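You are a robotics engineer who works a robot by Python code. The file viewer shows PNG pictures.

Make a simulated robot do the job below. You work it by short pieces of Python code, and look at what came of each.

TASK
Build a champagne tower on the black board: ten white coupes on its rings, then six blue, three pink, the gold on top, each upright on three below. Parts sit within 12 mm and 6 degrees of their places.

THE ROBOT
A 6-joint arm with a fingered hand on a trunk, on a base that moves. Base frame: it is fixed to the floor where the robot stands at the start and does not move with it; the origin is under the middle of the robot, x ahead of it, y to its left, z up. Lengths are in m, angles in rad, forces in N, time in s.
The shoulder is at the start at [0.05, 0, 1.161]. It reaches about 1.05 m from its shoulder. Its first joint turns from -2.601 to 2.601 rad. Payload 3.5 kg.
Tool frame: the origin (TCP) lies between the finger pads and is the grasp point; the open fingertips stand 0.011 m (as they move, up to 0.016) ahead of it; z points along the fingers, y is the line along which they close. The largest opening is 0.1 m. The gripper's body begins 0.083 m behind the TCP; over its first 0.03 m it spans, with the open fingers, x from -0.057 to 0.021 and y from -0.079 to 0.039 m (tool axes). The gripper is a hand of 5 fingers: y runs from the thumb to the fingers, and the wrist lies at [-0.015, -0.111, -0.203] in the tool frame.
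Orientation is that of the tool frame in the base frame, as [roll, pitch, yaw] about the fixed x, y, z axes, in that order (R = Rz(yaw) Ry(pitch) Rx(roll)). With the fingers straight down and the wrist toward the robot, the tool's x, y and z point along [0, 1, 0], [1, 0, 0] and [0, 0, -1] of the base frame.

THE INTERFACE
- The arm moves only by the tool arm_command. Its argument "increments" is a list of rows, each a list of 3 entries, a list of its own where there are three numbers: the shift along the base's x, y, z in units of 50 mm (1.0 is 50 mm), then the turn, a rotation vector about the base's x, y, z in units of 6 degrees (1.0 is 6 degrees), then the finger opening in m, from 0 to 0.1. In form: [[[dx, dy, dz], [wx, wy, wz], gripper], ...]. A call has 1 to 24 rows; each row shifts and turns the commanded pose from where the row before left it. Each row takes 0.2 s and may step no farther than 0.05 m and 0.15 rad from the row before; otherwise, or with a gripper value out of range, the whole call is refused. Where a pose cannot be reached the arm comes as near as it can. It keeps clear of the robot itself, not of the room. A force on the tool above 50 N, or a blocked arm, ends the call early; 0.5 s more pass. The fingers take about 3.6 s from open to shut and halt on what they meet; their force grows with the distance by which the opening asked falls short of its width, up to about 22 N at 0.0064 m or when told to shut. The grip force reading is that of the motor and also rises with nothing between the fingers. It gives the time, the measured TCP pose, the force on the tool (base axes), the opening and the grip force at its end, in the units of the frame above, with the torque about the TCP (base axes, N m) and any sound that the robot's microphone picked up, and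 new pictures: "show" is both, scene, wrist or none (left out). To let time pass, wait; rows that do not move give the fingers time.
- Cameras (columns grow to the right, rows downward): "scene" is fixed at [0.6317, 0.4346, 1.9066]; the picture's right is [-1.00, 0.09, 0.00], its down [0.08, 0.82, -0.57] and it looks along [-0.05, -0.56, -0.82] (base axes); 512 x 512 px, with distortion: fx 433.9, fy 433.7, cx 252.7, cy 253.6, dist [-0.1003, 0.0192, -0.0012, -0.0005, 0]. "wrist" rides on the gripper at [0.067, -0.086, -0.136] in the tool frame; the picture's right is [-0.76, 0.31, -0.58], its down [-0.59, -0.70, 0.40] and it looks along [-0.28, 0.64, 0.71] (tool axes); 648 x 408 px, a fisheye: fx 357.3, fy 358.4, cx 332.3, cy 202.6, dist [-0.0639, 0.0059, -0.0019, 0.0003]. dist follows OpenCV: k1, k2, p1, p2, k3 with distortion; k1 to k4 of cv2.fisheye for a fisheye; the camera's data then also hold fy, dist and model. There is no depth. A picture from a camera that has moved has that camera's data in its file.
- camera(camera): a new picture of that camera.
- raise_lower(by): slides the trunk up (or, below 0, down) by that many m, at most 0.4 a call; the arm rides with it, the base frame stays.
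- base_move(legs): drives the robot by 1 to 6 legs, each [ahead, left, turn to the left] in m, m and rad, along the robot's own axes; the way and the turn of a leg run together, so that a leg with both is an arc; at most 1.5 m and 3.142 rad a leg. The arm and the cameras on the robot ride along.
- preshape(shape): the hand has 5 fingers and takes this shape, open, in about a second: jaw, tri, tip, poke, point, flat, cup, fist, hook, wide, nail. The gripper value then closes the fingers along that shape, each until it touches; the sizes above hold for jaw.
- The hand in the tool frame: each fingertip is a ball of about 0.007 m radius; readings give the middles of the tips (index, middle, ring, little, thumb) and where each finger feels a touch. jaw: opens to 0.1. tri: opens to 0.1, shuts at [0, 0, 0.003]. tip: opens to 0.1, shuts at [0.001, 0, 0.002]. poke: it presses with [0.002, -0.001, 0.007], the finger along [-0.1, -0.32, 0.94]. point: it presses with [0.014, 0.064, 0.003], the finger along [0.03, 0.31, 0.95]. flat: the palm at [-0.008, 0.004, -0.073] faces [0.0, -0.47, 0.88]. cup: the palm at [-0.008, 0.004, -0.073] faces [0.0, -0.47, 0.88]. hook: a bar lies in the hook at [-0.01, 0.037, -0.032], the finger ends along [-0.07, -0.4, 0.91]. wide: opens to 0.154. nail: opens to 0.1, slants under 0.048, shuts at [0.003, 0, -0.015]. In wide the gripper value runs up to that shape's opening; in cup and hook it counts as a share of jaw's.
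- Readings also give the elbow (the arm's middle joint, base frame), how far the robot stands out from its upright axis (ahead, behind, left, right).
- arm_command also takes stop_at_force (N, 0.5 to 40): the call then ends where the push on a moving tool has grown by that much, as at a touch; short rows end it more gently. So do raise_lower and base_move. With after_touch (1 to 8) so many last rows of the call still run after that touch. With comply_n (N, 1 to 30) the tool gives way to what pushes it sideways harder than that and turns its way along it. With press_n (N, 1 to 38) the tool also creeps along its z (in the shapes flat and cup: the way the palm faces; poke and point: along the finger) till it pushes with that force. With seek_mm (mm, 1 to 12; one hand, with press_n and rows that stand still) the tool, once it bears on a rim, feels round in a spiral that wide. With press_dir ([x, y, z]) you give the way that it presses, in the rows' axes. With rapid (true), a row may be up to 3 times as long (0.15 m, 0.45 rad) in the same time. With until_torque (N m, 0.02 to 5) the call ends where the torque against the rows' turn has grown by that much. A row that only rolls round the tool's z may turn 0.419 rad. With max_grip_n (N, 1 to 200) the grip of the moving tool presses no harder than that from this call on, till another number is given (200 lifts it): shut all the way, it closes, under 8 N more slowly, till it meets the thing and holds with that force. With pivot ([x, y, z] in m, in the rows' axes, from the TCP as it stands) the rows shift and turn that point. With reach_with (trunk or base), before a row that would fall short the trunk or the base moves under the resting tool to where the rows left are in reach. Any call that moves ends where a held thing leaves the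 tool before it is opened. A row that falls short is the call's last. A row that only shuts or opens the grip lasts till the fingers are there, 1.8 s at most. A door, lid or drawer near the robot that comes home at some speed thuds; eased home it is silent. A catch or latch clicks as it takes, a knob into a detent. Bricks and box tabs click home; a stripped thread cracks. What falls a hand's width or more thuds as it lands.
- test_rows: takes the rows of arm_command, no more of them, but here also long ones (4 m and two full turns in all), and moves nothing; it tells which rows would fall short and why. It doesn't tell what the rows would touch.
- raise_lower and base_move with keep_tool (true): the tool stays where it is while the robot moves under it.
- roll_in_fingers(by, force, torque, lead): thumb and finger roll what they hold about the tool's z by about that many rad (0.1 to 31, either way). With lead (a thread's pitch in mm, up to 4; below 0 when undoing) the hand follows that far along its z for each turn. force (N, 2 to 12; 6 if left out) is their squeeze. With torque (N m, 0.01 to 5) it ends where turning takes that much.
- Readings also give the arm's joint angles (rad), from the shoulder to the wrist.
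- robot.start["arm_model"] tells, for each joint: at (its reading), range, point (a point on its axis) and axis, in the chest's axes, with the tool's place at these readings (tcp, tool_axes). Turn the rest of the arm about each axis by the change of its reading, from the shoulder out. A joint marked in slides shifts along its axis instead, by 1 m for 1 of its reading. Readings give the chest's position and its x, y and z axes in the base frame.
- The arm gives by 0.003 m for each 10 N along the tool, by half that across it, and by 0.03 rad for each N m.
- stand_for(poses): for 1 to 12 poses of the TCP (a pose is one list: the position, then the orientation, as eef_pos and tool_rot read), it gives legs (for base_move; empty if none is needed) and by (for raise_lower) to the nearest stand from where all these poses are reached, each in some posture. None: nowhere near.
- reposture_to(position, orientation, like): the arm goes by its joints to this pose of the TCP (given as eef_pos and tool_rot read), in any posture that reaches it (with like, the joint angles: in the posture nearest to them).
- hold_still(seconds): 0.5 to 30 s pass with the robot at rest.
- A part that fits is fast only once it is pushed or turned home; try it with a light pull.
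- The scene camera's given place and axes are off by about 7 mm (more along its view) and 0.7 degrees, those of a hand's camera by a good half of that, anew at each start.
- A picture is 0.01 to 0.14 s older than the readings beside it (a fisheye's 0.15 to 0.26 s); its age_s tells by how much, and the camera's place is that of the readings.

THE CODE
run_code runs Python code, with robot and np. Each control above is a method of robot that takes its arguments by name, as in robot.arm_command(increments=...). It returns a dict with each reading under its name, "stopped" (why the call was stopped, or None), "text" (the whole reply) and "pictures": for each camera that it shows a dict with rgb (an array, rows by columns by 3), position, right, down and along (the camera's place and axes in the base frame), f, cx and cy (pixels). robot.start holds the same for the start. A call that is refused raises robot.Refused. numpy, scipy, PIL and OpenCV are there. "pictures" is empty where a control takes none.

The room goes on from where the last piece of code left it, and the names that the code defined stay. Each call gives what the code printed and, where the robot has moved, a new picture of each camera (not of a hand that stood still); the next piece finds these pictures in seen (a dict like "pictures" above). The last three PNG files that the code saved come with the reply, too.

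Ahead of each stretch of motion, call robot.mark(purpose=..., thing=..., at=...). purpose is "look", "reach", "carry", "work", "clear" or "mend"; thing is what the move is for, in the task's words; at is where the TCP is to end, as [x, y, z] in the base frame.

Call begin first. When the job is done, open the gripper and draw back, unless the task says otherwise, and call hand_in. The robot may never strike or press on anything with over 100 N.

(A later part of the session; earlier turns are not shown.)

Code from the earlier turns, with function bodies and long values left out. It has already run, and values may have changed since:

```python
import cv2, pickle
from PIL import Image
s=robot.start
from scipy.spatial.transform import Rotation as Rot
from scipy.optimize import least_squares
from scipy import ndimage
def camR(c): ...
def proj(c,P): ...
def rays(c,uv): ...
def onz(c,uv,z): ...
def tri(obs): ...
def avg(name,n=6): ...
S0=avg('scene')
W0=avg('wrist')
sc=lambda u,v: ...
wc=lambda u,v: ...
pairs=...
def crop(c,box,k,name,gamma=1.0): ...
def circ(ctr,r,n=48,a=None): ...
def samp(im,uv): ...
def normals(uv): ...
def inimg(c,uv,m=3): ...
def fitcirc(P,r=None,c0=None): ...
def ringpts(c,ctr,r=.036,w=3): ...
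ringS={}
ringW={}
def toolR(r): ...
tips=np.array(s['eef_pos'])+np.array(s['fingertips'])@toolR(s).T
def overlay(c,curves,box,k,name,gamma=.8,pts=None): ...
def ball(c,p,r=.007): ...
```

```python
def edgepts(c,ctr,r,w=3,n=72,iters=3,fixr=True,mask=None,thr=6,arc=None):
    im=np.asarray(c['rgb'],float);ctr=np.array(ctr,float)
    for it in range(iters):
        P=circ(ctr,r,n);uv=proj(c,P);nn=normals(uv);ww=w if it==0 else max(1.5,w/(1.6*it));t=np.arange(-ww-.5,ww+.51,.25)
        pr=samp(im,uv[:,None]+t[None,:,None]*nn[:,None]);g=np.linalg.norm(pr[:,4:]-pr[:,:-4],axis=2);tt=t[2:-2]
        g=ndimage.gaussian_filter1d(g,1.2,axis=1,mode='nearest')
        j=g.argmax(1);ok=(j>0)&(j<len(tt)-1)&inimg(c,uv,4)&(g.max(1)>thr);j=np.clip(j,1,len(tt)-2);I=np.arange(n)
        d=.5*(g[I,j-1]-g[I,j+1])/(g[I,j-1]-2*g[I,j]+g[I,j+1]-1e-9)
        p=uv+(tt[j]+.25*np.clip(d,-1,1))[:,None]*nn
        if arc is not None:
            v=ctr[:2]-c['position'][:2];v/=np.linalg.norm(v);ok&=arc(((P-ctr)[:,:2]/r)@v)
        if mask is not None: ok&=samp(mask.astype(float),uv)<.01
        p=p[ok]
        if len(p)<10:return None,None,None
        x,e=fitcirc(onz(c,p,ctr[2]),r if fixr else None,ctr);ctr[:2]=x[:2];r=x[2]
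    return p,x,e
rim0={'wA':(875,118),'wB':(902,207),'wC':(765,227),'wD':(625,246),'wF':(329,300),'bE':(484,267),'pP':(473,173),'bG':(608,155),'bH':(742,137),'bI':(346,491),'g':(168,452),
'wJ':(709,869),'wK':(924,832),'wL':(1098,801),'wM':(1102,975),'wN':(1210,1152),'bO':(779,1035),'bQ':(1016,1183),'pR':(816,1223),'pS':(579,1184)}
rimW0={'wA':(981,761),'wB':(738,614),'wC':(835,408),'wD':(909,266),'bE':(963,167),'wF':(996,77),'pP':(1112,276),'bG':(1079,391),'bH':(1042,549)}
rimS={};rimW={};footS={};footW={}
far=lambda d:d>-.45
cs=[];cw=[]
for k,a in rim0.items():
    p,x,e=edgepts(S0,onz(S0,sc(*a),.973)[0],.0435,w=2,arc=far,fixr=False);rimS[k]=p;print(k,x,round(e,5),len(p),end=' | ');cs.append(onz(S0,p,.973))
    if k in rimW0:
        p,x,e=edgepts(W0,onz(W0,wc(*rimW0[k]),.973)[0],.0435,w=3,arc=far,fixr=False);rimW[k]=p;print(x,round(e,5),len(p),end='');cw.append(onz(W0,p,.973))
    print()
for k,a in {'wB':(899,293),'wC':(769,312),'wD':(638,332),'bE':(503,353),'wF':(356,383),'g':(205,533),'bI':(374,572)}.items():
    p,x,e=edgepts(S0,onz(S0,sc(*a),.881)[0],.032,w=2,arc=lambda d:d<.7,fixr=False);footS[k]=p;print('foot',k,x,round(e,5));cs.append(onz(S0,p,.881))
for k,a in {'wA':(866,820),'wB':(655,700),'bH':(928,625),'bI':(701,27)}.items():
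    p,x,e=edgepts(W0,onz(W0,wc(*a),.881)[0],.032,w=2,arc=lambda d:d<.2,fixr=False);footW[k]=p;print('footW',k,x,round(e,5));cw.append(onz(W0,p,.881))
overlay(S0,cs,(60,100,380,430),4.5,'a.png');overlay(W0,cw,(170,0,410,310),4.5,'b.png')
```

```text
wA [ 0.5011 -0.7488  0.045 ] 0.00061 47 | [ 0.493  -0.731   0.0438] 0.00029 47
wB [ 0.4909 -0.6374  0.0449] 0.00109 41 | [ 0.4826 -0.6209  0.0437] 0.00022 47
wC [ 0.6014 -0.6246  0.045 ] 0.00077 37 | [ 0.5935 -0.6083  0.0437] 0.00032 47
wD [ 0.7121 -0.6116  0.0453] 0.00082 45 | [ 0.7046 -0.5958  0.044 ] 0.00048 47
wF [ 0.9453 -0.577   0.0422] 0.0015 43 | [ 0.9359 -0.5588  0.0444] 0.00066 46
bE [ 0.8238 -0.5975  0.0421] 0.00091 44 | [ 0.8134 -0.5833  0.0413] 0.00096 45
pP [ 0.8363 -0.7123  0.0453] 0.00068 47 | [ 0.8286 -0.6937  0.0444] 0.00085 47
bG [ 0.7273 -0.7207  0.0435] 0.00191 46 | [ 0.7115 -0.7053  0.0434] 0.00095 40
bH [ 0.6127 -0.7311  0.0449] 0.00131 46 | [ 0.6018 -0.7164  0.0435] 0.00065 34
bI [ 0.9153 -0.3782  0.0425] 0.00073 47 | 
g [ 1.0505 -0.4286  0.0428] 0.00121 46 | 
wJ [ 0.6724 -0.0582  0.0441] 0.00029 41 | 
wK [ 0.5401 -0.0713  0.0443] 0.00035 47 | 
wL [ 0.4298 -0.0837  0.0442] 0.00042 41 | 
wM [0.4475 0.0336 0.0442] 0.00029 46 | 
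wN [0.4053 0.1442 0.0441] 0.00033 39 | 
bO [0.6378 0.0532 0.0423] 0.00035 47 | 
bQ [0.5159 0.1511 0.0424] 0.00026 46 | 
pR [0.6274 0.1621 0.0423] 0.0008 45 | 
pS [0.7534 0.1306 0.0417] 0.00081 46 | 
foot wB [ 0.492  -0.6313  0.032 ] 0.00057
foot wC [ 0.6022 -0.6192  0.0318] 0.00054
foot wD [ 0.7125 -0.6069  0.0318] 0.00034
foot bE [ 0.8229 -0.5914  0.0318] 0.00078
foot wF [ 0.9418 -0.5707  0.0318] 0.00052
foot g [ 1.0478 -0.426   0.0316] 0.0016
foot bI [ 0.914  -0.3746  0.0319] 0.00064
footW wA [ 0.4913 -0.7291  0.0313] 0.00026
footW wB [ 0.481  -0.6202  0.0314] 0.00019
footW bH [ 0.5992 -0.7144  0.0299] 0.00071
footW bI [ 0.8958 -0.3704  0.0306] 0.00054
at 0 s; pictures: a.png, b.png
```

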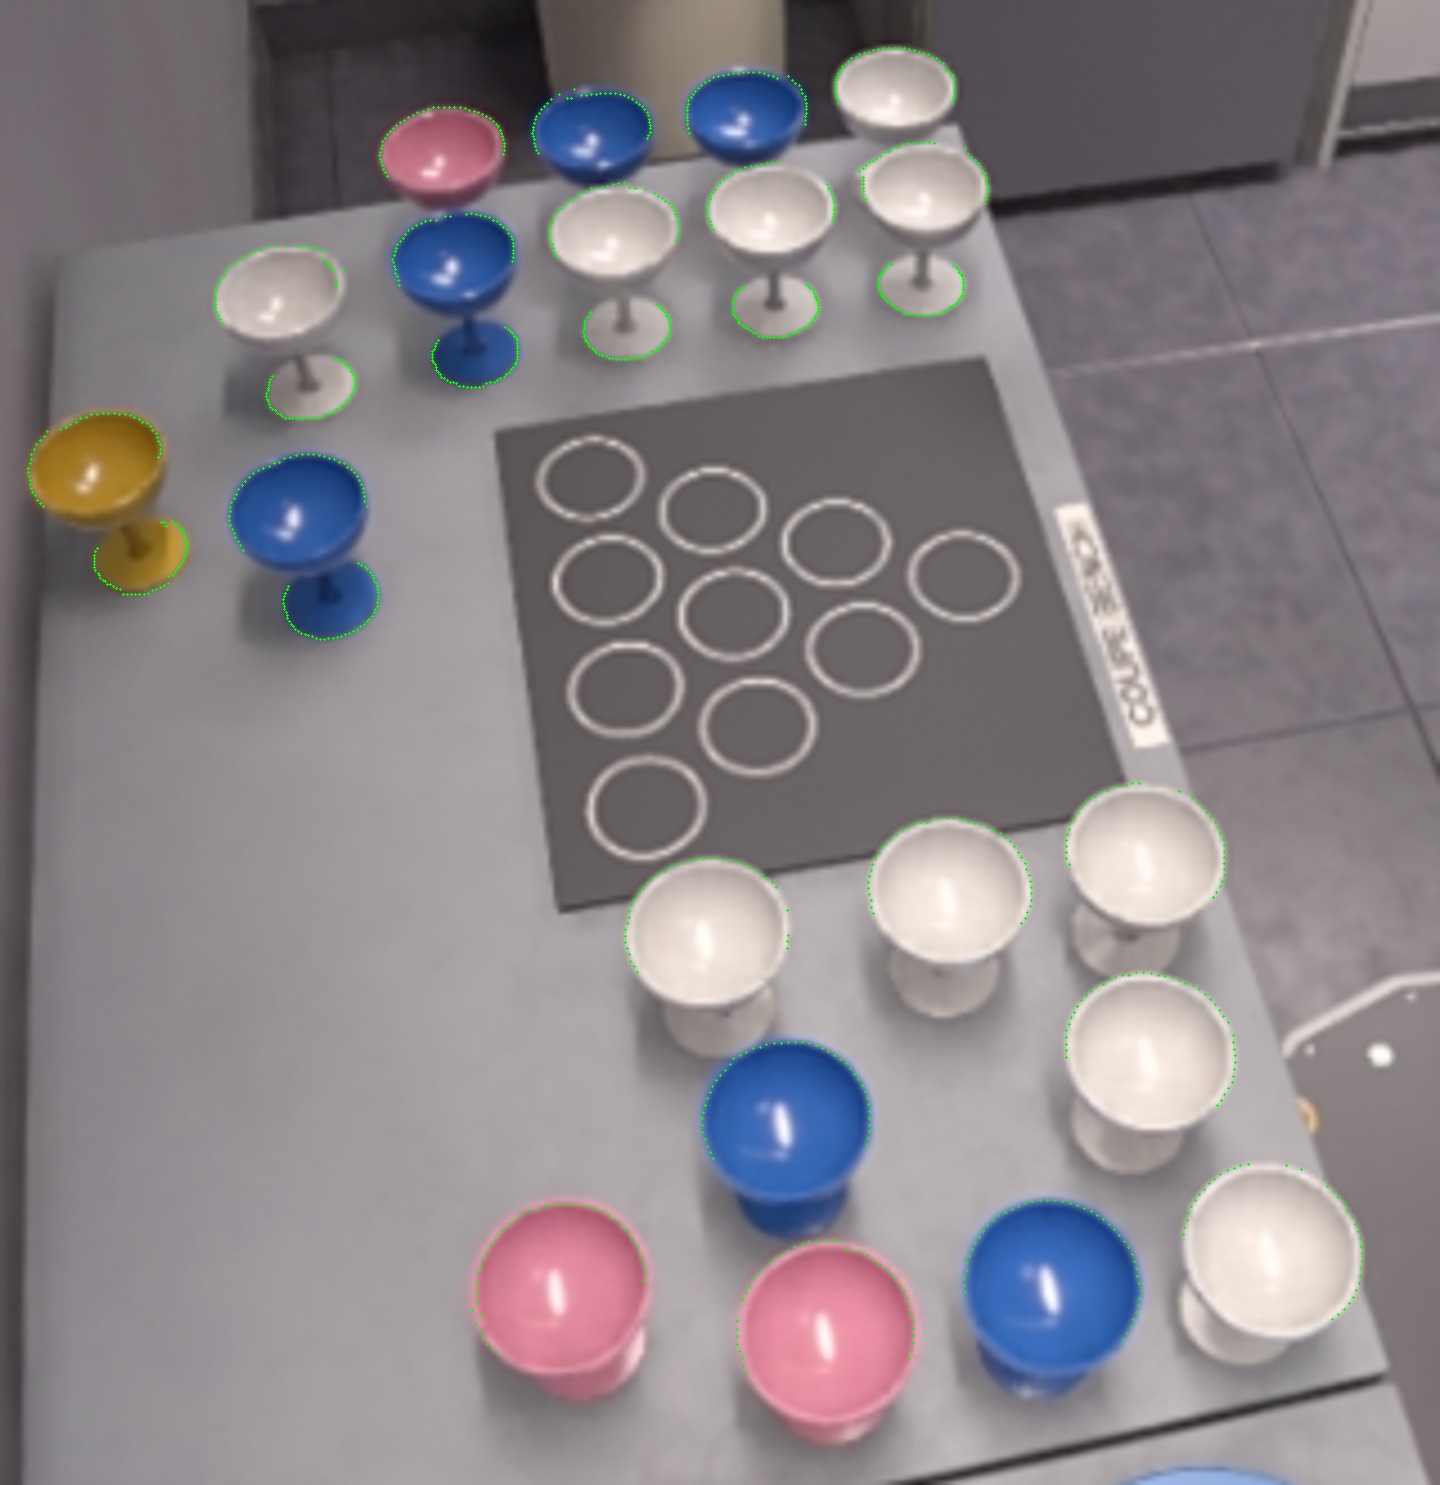

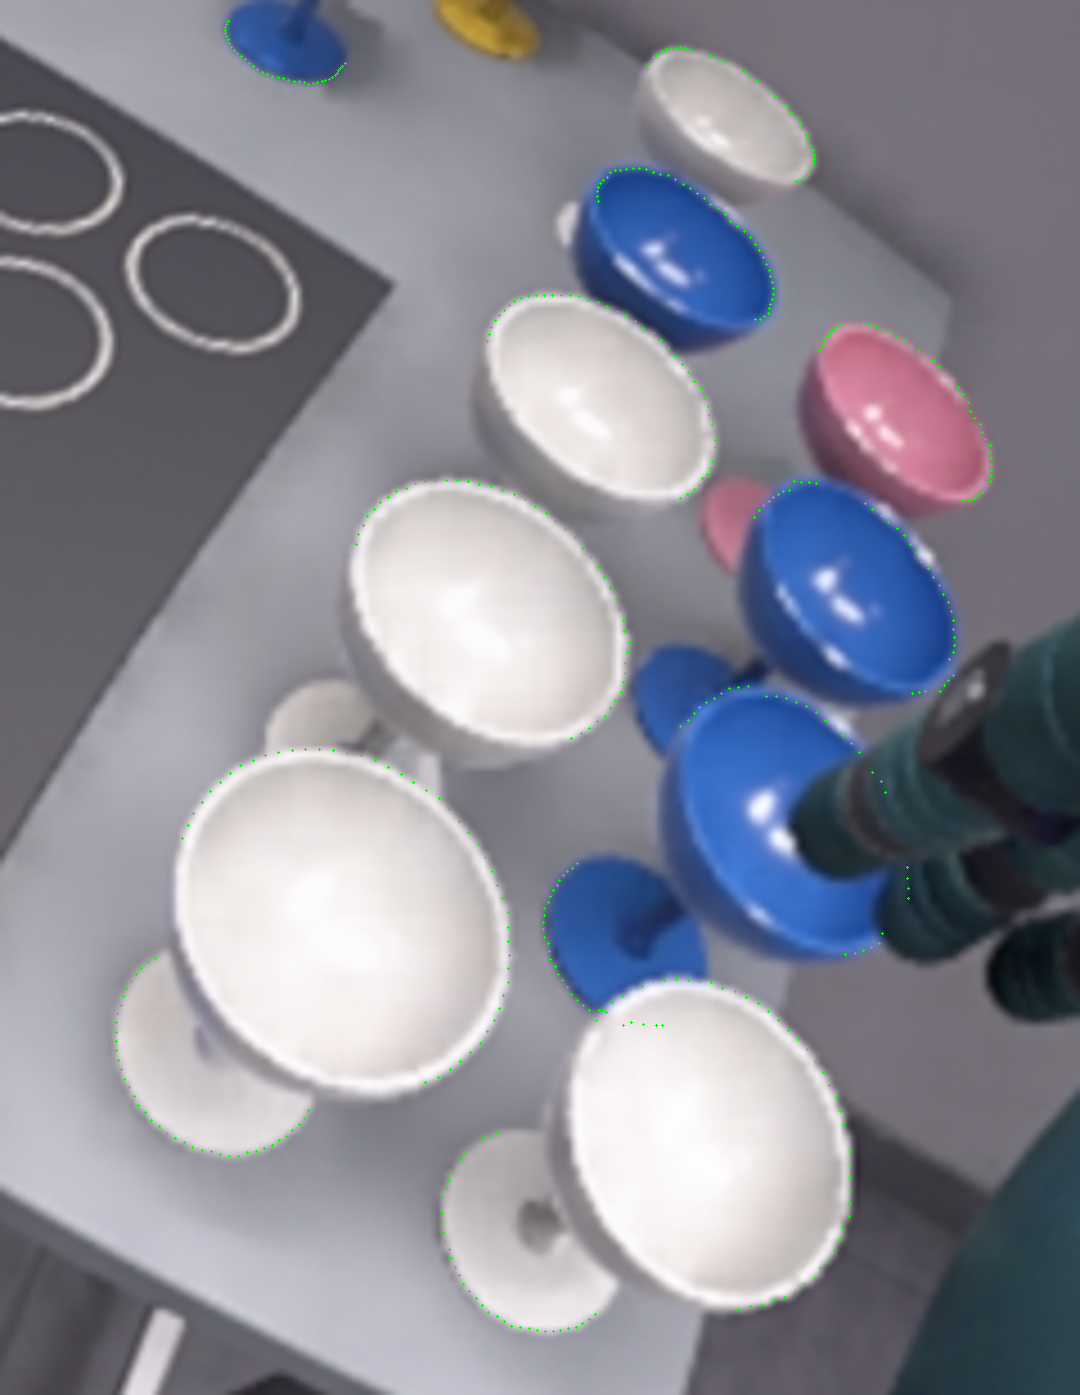

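```python
def camrays(c,uv):  # rays in the camera's own frame
    return rays(c,uv)@camR(c)
def adj(c,d):  # d: shift and turn in the camera's own axes
    R=camR(c);o=dict(c);o['position']=c['position']+R@d[:3];R2=R@Rot.from_rotvec(d[3:6]).as_matrix();o['right'],o['down'],o['along']=R2.T;return o
IJ=[(0,0),(1,-.5),(1,.5),(2,-1),(2,0),(2,1),(3,-1.5),(3,-.5),(3,.5),(3,1.5)]
def grid(g):
    c,s_=np.cos(g[2]),np.sin(g[2]);q=np.array([((i-2)*np.sqrt(3)/2,j) for i,j in IJ])*g[3];return g[:2]+q@np.array([[c,s_],[-s_,c]])
views={'S':S0,'W0':W0}
OBS=[]
def addobs(v,kind,key,p,sig):
    if p is not None: OBS.append((v,kind,key,camrays(views[v],p),sig))
for i,p in ringS.items(): addobs('S','ring',i,p,.4)
for i,p in ringW.items(): addobs('W0','ring',i,p,.3)
for k,p in rimS.items(): addobs('S','rim',k,p,.8 if k[0]=='w' else 2)
for k,p in rimW.items(): addobs('W0','rim',k,p,.6 if k[0]=='w' else 2)
for k,p in footS.items(): addobs('S','foot',k,p,.8)
for k,p in footW.items(): addobs('W0','foot',k,p,.8)
PTS=[('S',tips[4],(275+762/14-.5,30+738/14-.5),1.),('S',tips[0],(275+240/14-.5,30+765/14-.5),1.),
('W0',tips[0],(240+588/5,140+218/5),4),('W0',tips[1],(240+678/5,140+312/5),4),('W0',tips[2],(240+803/5,140+382/5),4),('W0',tips[4],(240+235/5,140+1228/5),4)]
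X={'dS':np.zeros(6),'dW':np.zeros(6),'grid':np.array([.643,-.33,.11,.089]),'zb':np.array([.884]),'rr':np.array([.0345]),'zr':np.array([.973]),'R':np.array([.0435]),'zf':np.array([.881]),'Rf':np.array([.0315]),'bias':np.zeros(2)}
for k,a in rim0.items(): X['c_'+k]=onz(S0,sc(*a),.973)[0,:2]
def getcam(v,X):
    c=views[v];d=X['dS'] if c['model']!='fisheye' else X['dW']
    if 'v_'+v in X: d=d+X['v_'+v]
    return adj(c,d)
def resid(X):
    cams={v:getcam(v,X) for v in views};Rs={v:camR(cams[v]) for v in views};G=grid(X['grid']);out=[]
    for v,kind,key,ry,sig in OBS:
        c=cams[v];d=ry@Rs[v].T
        if kind=='ring': ctr,z,r=G[key],X['zb'][0],X['rr'][0]
        elif kind=='rim': ctr,z,r=X['c_'+key],X['zr'][0],X['R'][0]
        else: ctr,z,r=X['c_'+key],X['zf'][0],X['Rf'][0]
        t=(z-c['position'][2])/d[:,2];q=c['position'][:2]+d[:,:2]*t[:,None]-ctr;rho=np.hypot(*q.T);n=q/rho[:,None]
        gr=np.sqrt(1+((n*d[:,:2]).sum(1)/d[:,2])**2)*t/c['f']
        b=X['bias'][int(c['model']=='fisheye')] if kind=='rim' and key[0]=='w' else 0
        out.append(((rho-r)/gr-b)/sig)
    out=[np.concatenate(out)];out[0]=np.sign(out[0])*np.sqrt(np.log1p(out[0]**2))
    for v,P,uv,sig in PTS: out.append((proj(cams[v],P)[0]-uv)/sig)
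    out+=[X['dS']/[.004,.004,.007,.008,.008,.008],X['dW']/[.0025,.0025,.004,.0045,.0045,.0045],X['bias']/.5]
    for v in views:
        if 'v_'+v in X: out.append(X['v_'+v]/[.0007,.0007,.0007,.002,.002,.002])
    for f in EXTRA: out.append(np.atleast_1d(f(X)))
    return np.concatenate(out)
EXTRA=[]
def solve(show=True):
    global X
    ks=list(X);sz=np.cumsum([0]+[len(X[k]) for k in ks]);un=lambda x:{k:x[sz[i]:sz[i+1]] for i,k in enumerate(ks)}
    f=least_squares(lambda x:resid(un(x)),np.concatenate([X[k] for k in ks]),x_scale='jac',max_nfev=25)
    X=un(f.x);sd=un(np.sqrt(np.diag(np.linalg.pinv(f.jac.T@f.jac))))
    print('rms',np.sqrt(np.mean(f.fun**2)))
    for k in ks:
        if show or not k.startswith('c_'): print(k,X[k],sd[k])
solve();print(grid(X['grid']))
for v,P,uv,sig in PTS: print(v,proj(getcam(v,X),P)[0]-uv)
```

```text
rms 0.2840985644630924
dS [ 0.0005 -0.0003 -0.003  -0.0132  0.0035 -0.0032] [0.0031 0.0028 0.0058 0.0015 0.0018 0.0024]
dW [-0.0031 -0.0001  0.0074 -0.0036 -0.0009 -0.0018] [0.0009 0.0011 0.0018 0.0017 0.0013 0.002 ]
grid [ 0.6449 -0.3247  0.1132  0.0897] [0.002  0.0018 0.0028 0.0004]
zb [0.8699] [0.0024]
rr [0.0347] [0.0002]
zr [0.9612] [0.0021]
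R [0.0433] [0.0003]
zf [0.8638] [0.0025]
Rf [0.0319] [0.0002]
bias [0.4699 0.7892] [0.0766 0.1317]
c_wA [ 0.4984 -0.733 ] [0.0015 0.0015]
c_wB [ 0.4878 -0.6217] [0.0014 0.0013]
c_wC [ 0.599  -0.6089] [0.0018 0.0013]
c_wD [ 0.7099 -0.5964] [0.0023 0.0015]
c_wF [ 0.9401 -0.5592] [0.0033 0.002 ]
c_bE [ 0.8206 -0.5821] [0.0028 0.0018]
c_pP [ 0.8351 -0.6954] [0.0031 0.002 ]
c_bG [ 0.7216 -0.707 ] [0.0026 0.0018]
c_bH [ 0.6099 -0.719 ] [0.0019 0.0016]
c_bI [ 0.9123 -0.3658] [0.0032 0.0022]
c_g [ 1.0472 -0.4155] [0.0038 0.0025]
c_wJ [ 0.6694 -0.0475] [0.0024 0.0029]
c_wK [ 0.536  -0.0611] [0.002  0.0027]
c_wL [ 0.4249 -0.0737] [0.0019 0.0027]
c_wM [0.4423 0.0437] [0.0021 0.0031]
c_wN [0.3991 0.1548] [0.0024 0.0036]
c_bO [0.6345 0.0645] [0.0026 0.0035]
c_bQ [0.5113 0.1626] [0.0026 0.0038]
c_pR [0.624  0.1739] [0.0028 0.004 ]
c_pS [0.7508 0.1432] [0.0031 0.0039]
[[ 0.4905 -0.3423]
 [ 0.5728 -0.3781]
 [ 0.5626 -0.2889]
 [ 0.655  -0.4138]
 [ 0.6449 -0.3247]
 [ 0.6347 -0.2356]
 [ 0.7372 -0.4496]
 [ 0.7271 -0.3605]
 [ 0.717  -0.2714]
 [ 0.7068 -0.1823]]
S [-0.2909  0.4653]
S [-0.6032  0.058 ]
W0 [-0.1368  0.9767]
W0 [-1.8766  0.1137]
W0 [-1.4052  0.8097]
W0 [-0.443  -0.5599]
at 0 s; pictures: none, as the robot has not moved
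```

```python
AM=s['arm_model']
def fk(q):
    R=np.eye(3);p=np.zeros(3)
    for i in range(7):
        a=np.array(AM['axis'][i]);d=q[i]-AM['at'][i]
        if not a.any(): continue
        a=a/np.linalg.norm(a)
        if AM['slides'][i]: p=p+R@a*d
        else:
            Ri=Rot.from_rotvec(a*d).as_matrix();o=np.array(AM['point'][i]);p=p+R@(o-Ri@o);R=R@Ri
    return p+R@np.array(AM['tcp']),R@np.array(AM['tool_axes']).T
def Rpsi(d):
    a=np.radians(d);return np.array([[-np.sin(a),np.cos(a),0],[np.cos(a),np.sin(a),0],[0,0,-1]])
SC=getcam('S',X);WC=getcam('W0',X)
print('table corners',onz(SC,[(683/2.5,320/2.5),(919/2.5,1014/2.5),(183/2.5,392/2.5),(165/2.5,1168/2.5)],.863))
print('leg',onz(WC,[(535/3,1005/3),(750/3,945/3)],0.0))
print('cabinet',onz(SC,[(705/2.5,372/2.5),(870/2.5,347/2.5),(1270/2.5,280/2.5)],0.0))
print('base',onz(SC,[(865/2.5,830/2.5),(985/2.5,790/2.5),(1010/2.5,1168/2.5)],0.25))
robot.mark(purpose='reach',thing='white coupe',at=[*X['c_wA'],.955])
r=robot.preshape(shape='tri');print(r['text'])
```

```text
table corners [[ 0.4364 -0.7974  0.863 ]
 [ 0.3284  0.2019  0.863 ]
 [ 1.1462 -0.7177  0.863 ]
 [ 1.0337  0.2802  0.863 ]]
leg [[ 0.4823 -0.759   0.    ]
 [ 0.7043 -0.9678  0.    ]]
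cabinet [[ 0.2441 -1.6115  0.    ]
 [-0.1991 -1.6717  0.    ]
 [-1.442  -1.885   0.    ]]
base [[ 0.1724 -0.2419  0.25  ]
 [-0.0483 -0.2932  0.25  ]
 [ 0.0681  0.2964  0.25  ]]
time_s: 0.9
eef_pos: [0.3594, -0.6516, 1.1507]
tool_rot: [3.139, 0.0, 1.572]
ft_force: [0.2, 0.0, -0.2]
ft_torque: [-0.01, 0.0, 0.02]
finger_gap: 0.0997
grip_force: 0.1
shape: tri
fingertips: [[0.0095, 0.0545, 0.0], [-0.0087, 0.0569, 0.004], [-0.0237, -0.0147, -0.0349], [-0.0342, -0.0134, -0.0416], [0.0002, -0.0576, 0.0038]]
joint angles: [1.279, 1.843, 0.0, 0.241, 0.616, -1.618, -1.178]
elbow: [0.221, -0.5722, 1.3263]
trunk travel left (down, up): [-0.656, 0.054]
robot x, y, heading: [-0.0028, -0.0051, 0.0]
stands out: [0.43, 0.31, 0.31, 0.715]
chest position: [-0.0016, -0.0006, 1.161]
chest axes: [[1.0, 0.0, 0.0014], [0.0, 1.0, 0.0008], [-0.0014, -0.0008, 1.0]]
at 1 s; pictures: scene, wrist
```

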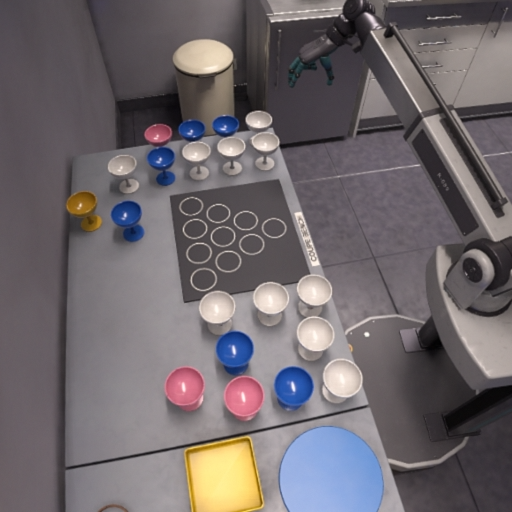

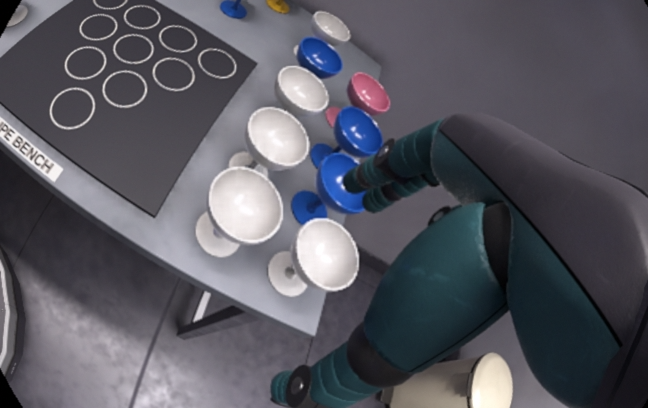

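```python
LAST=r
CMD={'p':np.array(r['eef_pos']),'R':toolR(r)}
def psi_of(R): return np.degrees(np.arctan2(R[1,1],R[0,1]))
def brief(r):
    R=toolR(r);e=np.degrees(Rot.from_matrix(R@CMD['R'].T).as_rotvec())
    print('t',r['time_s'],'pos',r['eef_pos'],'err mm',np.round(1e3*(np.array(r['eef_pos'])-CMD['p']),1),'psi %.1f'%psi_of(R),'rot err',np.round(e,2),'F',r['ft_force'],'gap',r['finger_gap'],'grip',r['grip_force'],'stopped',r['stopped'])
    known={'time_s','eef_pos','tool_rot','ft_force','ft_torque','finger_gap','grip_force','shape','fingertips','joint angles','elbow','trunk travel left (down, up)','robot x, y, heading','stands out','chest position','chest axes','text','pictures','stopped'}
    for k in r:
        if k not in known: print('   ',k,r[k])
def mkrows(poses):
    rows=[];p,R=CMD['p'],CMD['R']
    for q,Q,g in poses:
        rows.append([((q-p)/.05).tolist(),(np.degrees(Rot.from_matrix(Q@R.T).as_rotvec())/6).tolist(),float(g)]);p,R=q,Q
    return rows
def run(poses,quiet=False,**kw):
    global LAST
    LAST=robot.arm_command(increments=mkrows(poses),**kw)
    if LAST['stopped']: CMD['p']=np.array(LAST['eef_pos']);CMD['R']=poses[-1][1] if np.allclose(CMD['R'],poses[-1][1]) else toolR(LAST)
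    else: CMD['p'],CMD['R']=np.array(poses[-1][0]),poses[-1][1]
    if not quiet: brief(LAST)
    return LAST
def path(wps,g,vmax=.045,acc=.012,wmax=.14,blend=.03,v0=.006,v1=.005):
    """wps: list of (pos,R); rounded polyline with eased speed, as poses per row"""
    P=[CMD['p']]+[np.array(w[0],float) for w in wps];Rs=[CMD['R']]+[w[1] for w in wps]
    V=[np.zeros(3)]
    for a,b in zip(Rs[:-1],Rs[1:]): V.append(Rot.from_matrix(b@a.T).as_rotvec())
    L=np.cumsum([0]+[max(np.linalg.norm(P[i]-P[i-1]),np.linalg.norm(V[i])*vmax/wmax,1e-5) for i in range(1,len(P))])
    t=np.linspace(0,L[-1],600);D=np.c_[[np.interp(t,L,np.array(P)[:,k]) for k in range(3)]].T
    k=int(min(blend/(t[1]-t[0]),250))
    if k>0 and len(P)>2:
        E=np.r_[2*D[0]-D[k:0:-1],D,2*D[-1]-D[-2:-k-2:-1]];D=ndimage.uniform_filter1d(E,2*k+1,axis=0)[k:-k]
    v=np.minimum(vmax,np.minimum(np.sqrt(v0**2+2*acc*t),np.sqrt(v1**2+2*acc*(L[-1]-t))));T=np.r_[0,np.cumsum(np.diff(t)/(.5*(v[1:]+v[:-1])))]
    n=int(np.ceil(T[-1]));out=[]
    for j,u in enumerate(np.interp(np.linspace(0,T[-1],n+1)[1:],T,t)):
        i=min(max(np.searchsorted(L,u),1),len(P)-1);f=(u-L[i-1])/(L[i]-L[i-1])
        out.append((np.array([np.interp(u,t,D[:,k]) for k in range(3)]),Rot.from_rotvec(V[i]*f).as_matrix()@Rs[i-1],g(u) if callable(g) else g))
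    out[-1]=(P[-1],Rs[-1],out[-1][2]);return out
c=X['c_wA']
ps=path([([*c,1.02],Rpsi(-38))],.1)
print(len(ps),robot.test_rows(increments=mkrows(ps+[(np.array([*c,.953]),Rpsi(-38),.1)]))['text'])
r=run(ps);print(r['joint angles'],r['chest position'],r['robot x, y, heading'])
```

```text
8 every row is in reach
fingertips at the last pose, as now bent (base frame): [[0.548, -0.758, 0.954], [0.539, -0.774, 0.95], [0.473, -0.741, 0.989], [0.467, -0.75, 0.996], [0.454, -0.696, 0.951]]
t 3.6 pos [0.4981, -0.7308, 1.023] err mm [-0.3  2.2  3. ] psi -38.1 rot err [ 0.2   0.25 -0.15] F [0.6, 0.2, 0.0] gap 0.0997 grip 0.0 stopped None
    joints allow a turn about the tool's z of [1.571, -0.524]
[1.087, 1.658, 0.0, 0.284, 0.281, -1.079, -0.48] [-0.0012, -0.0007, 1.161] [-0.0028, -0.0051, 0.0]
at 4 s; pictures: scene, wrist
```

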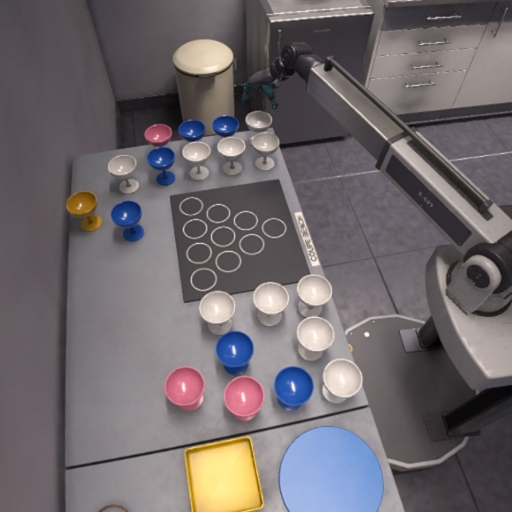

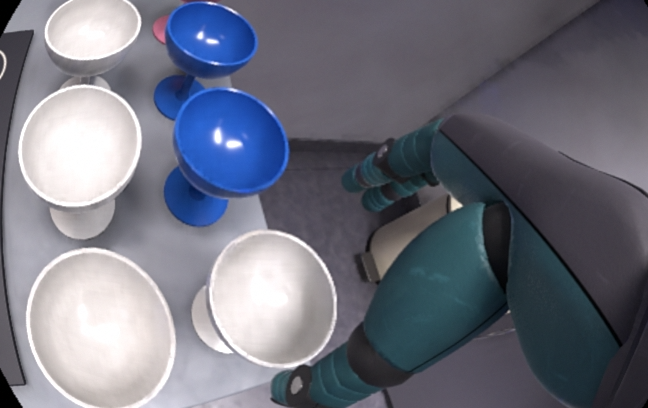

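```python
def handmask(c):
    im=np.asarray(c['rgb'],float);m=((im[...,1]-im[...,0]>14)&(im[...,2]-im[...,1]<25))|(im.max(2)<45)
    m=ndimage.binary_opening(m,iterations=1);return ndimage.binary_dilation(m,iterations=5)
def newview(name,n=3):
    views[name]=avg('wrist',n);X['v_'+name]=np.zeros(6);return getcam(name,X)
X['v_W0']=np.zeros(6)
c=newview('W1');hm=handmask(c);cw=[]
for k in['wA','wB','wC','wD','bH','bG']:
    p,x,e=edgepts(c,[*X['c_'+k],X['zr'][0]],.0437,w=6,iters=4,arc=far,fixr=False,mask=hm);print(k,x,e,X['c_'+k]);cw.append(onz(c,p,.96));addobs('W1','rim',k,p,.6 if k[0]=='w' else 2)
for k in['wC','bH','wA']:
    p,x,e=edgepts(c,[*X['c_'+k],X['zf'][0]],.032,w=4,arc=(lambda d:d<0) if k!='wA' else (lambda d:d<-.5),fixr=True,mask=hm);print('foot',k,x,e);cw.append(onz(c,p,.96));addobs('W1','foot',k,p,.8)
overlay(c,cw,(0,0,420,408),3.2,'a.png')
solve(False);print(X['c_wA'],X['c_wB'])
S1=avg('scene');tips=np.array(r['eef_pos'])+np.array(r['fingertips'])@toolR(r).T
c=adj(S1,X['dS']);overlay(c,[ball(c,t) for t in tips],(225,45,315,135),12,'b.png',.6)
def fkpos(r): 
    p,R=fk(r['joint angles']);A=np.array(r['chest axes']).T;return np.array(r['chest position'])+A@p
print(fkpos(r),r['eef_pos'],fkpos(s),s['eef_pos'])
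```

```text
wA [ 0.4986 -0.7328  0.0438] 0.00020894889652997865 [ 0.4984 -0.733 ]
wB [ 0.4882 -0.622   0.0437] 9.202299455984235e-05 [ 0.4878 -0.6217]
wC [ 0.5987 -0.6096  0.0437] 0.00016665972818655182 [ 0.599  -0.6089]
wD [ 0.7092 -0.5971  0.0436] 0.00012766026959016262 [ 0.7099 -0.5964]
bH [ 0.6091 -0.7187  0.043 ] 0.0004733915701171598 [ 0.6099 -0.719 ]
bG [ 0.7207 -0.7057  0.0422] 0.0006402550687259291 [ 0.7216 -0.707 ]
foot wC [ 0.5994 -0.6093  0.032 ] 6.516352154341612e-05
foot bH [ 0.6111 -0.7196  0.032 ] 0.00019297134331697566
foot wA [ 0.4988 -0.733   0.032 ] 6.615838423333284e-05
rms 0.3003901751476343
dS [ 0.0001  0.0002 -0.0054 -0.0135  0.0033 -0.0032] [0.0031 0.0025 0.0047 0.0015 0.0017 0.0023]
dW [-0.0027  0.0002  0.0073 -0.0021 -0.0008 -0.0012] [0.0009 0.001  0.0016 0.002  0.0018 0.0022]
grid [ 0.6458 -0.3245  0.1132  0.0899] [0.0016 0.0017 0.0026 0.0003]
zb [0.8687] [0.0017]
rr [0.0348] [0.0001]
zr [0.9601] [0.0016]
R [0.0435] [0.0002]
zf [0.8626] [0.0018]
Rf [0.0319] [0.0001]
bias [0.4425 0.7818] [0.064  0.1052]
v_W0 [-0.0002 -0.0001  0.0004 -0.0015  0.     -0.0006] [0.0006 0.0006 0.0006 0.0015 0.0015 0.0014]
v_W1 [ 0.      0.0001 -0.0002  0.001  -0.0002  0.0004] [0.0006 0.0006 0.0006 0.0015 0.0015 0.0015]
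[ 0.4989 -0.7337] [ 0.4883 -0.6221]
[ 0.5001 -0.7295  1.0241] [0.4981, -0.7308, 1.023] [ 0.3608 -0.65    1.1521] [0.3594, -0.6516, 1.1507]
at 4 s; pictures: a.png, b.png
```

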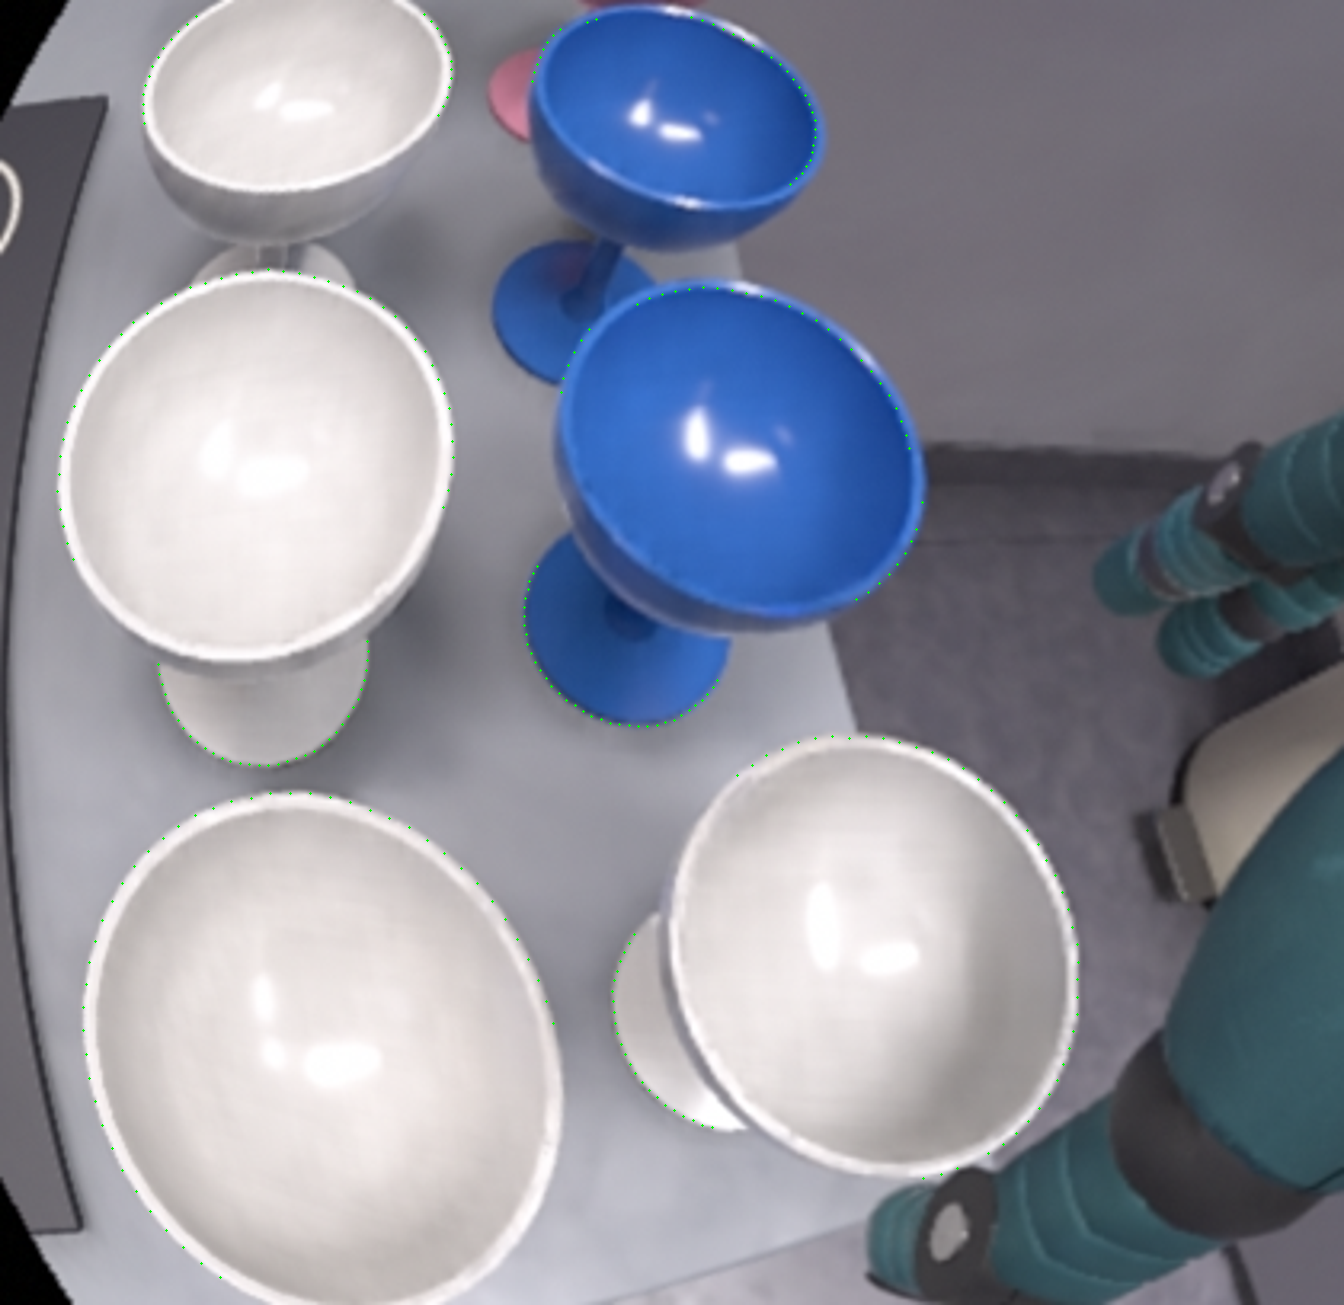

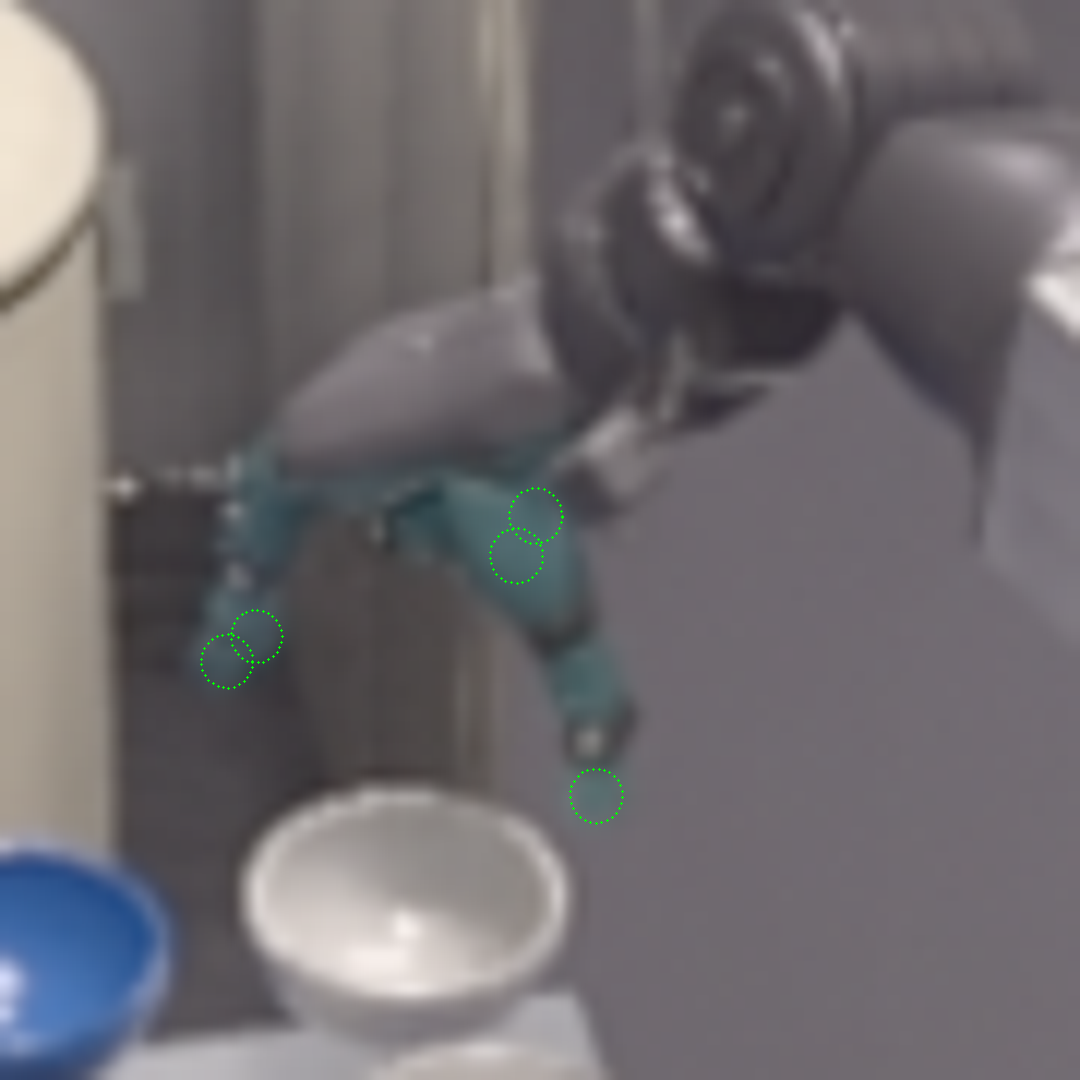

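```python
c=getcam('W1',X);im=c['rgb'];m=(im[...,2]-im[...,0]>28);m=ndimage.binary_fill_holes(m).astype(float)
for k in['bG','bH']:
    o=[]
    for h in np.arange(.002,.04,.004):
        rr=.05
        while rr>0 and (samp(m,proj(c,circ([*X['c_'+k],X['zr'][0]-h],rr,90)))<.5).sum()>5: rr-=.0002
        o.append((round(h*1e3),round(rr*1e3,1)))
    print(k,o)
cv=[circ([*X['c_'+k],X['zr'][0]-h],.0435*np.sqrt(1-(h/.04)**2),60) for k in['bG','wD'] for h in(0,.01,.02,.03,.035)]
overlay(c,cv,(30,0,280,130),6,'a.png')
```

```text
bG [(2, 43.8), (6, 42.8), (10, 41.6), (14, 39.8), (18, 38.4), (22, 36.2), (26, 34.0), (30, 30.6), (34, 27.2), (38, 23.4)]
bH [(2, 44.4), (6, 43.6), (10, 42.0), (14, 40.4), (18, 38.8), (22, 37.0), (26, 36.0), (30, 34.4), (34, 33.2), (38, 32.2)]
at 4 s; pictures: a.png
```

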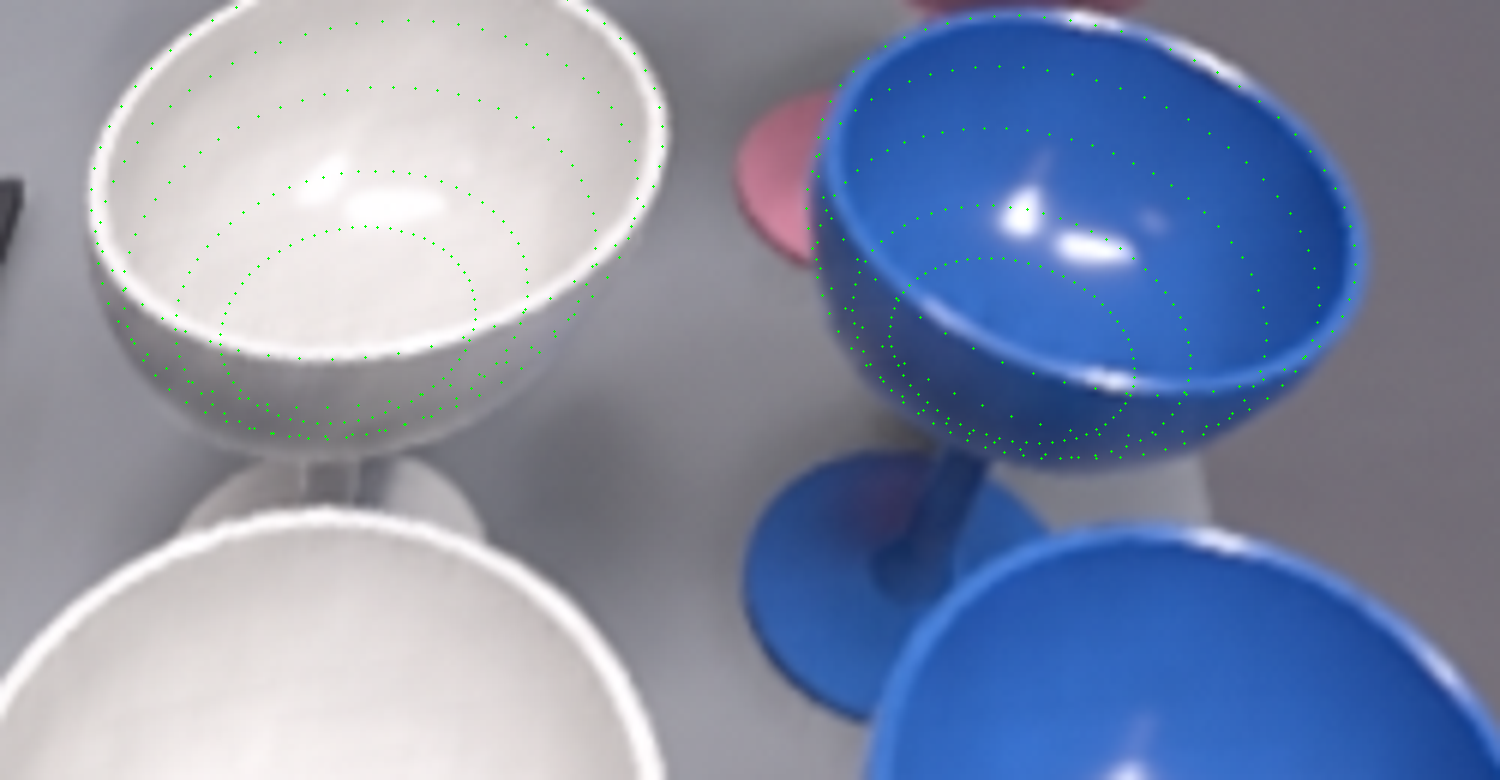

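```python
def sync():
    CMD['p']=np.array(LAST['eef_pos']);CMD['R']=toolR(LAST)
sync()
robot.mark(purpose='reach',thing='white coupe',at=[*X['c_wA'],.952])
tg=np.array([*X['c_wA'],.952])
r=run(path([(tg+[0,0,.035],Rpsi(-38)),(tg,Rpsi(-38))],.1,vmax=.015,blend=.01),stop_at_force=3)
print(r['fingertips'])
c=newview('W2');hm=handmask(c);cw=[]
for k in['wA','bH']:
    p,x,e=edgepts(c,[*X['c_'+k],X['zr'][0]],.0437,w=6,iters=4,arc=far,fixr=False,mask=hm);print(k,x,e,X['c_'+k]);cw.append(onz(c,p,.96));addobs('W2','rim',k,p,.6 if k[0]=='w' else 2)
overlay(c,cw,(100,0,550,408),3.2,'a.png')
```

```text
t 6.8 pos [0.5005, -0.7348, 0.9484] err mm [ 1.6 -1.1 -3.6] psi -38.2 rot err [-0.18 -0.41 -0.21] F [-0.2, 0.1, 0.7] gap 0.0997 grip 0.2 stopped None
    joints allow a turn about the tool's z of [1.571, -0.524]
[[0.0095, 0.0545, 0.0], [-0.0087, 0.0569, 0.004], [-0.024, -0.0163, -0.0412], [-0.0331, -0.0165, -0.0483], [0.0002, -0.0576, 0.0038]]
wA [ 0.4977 -0.7341  0.0437] 7.200615191367191e-05 [ 0.4989 -0.7337]
bH [ 0.6083 -0.7188  0.0433] 0.00045828074504941104 [ 0.6115 -0.7199]
at 7 s; pictures: scene, wrist, a.png
```

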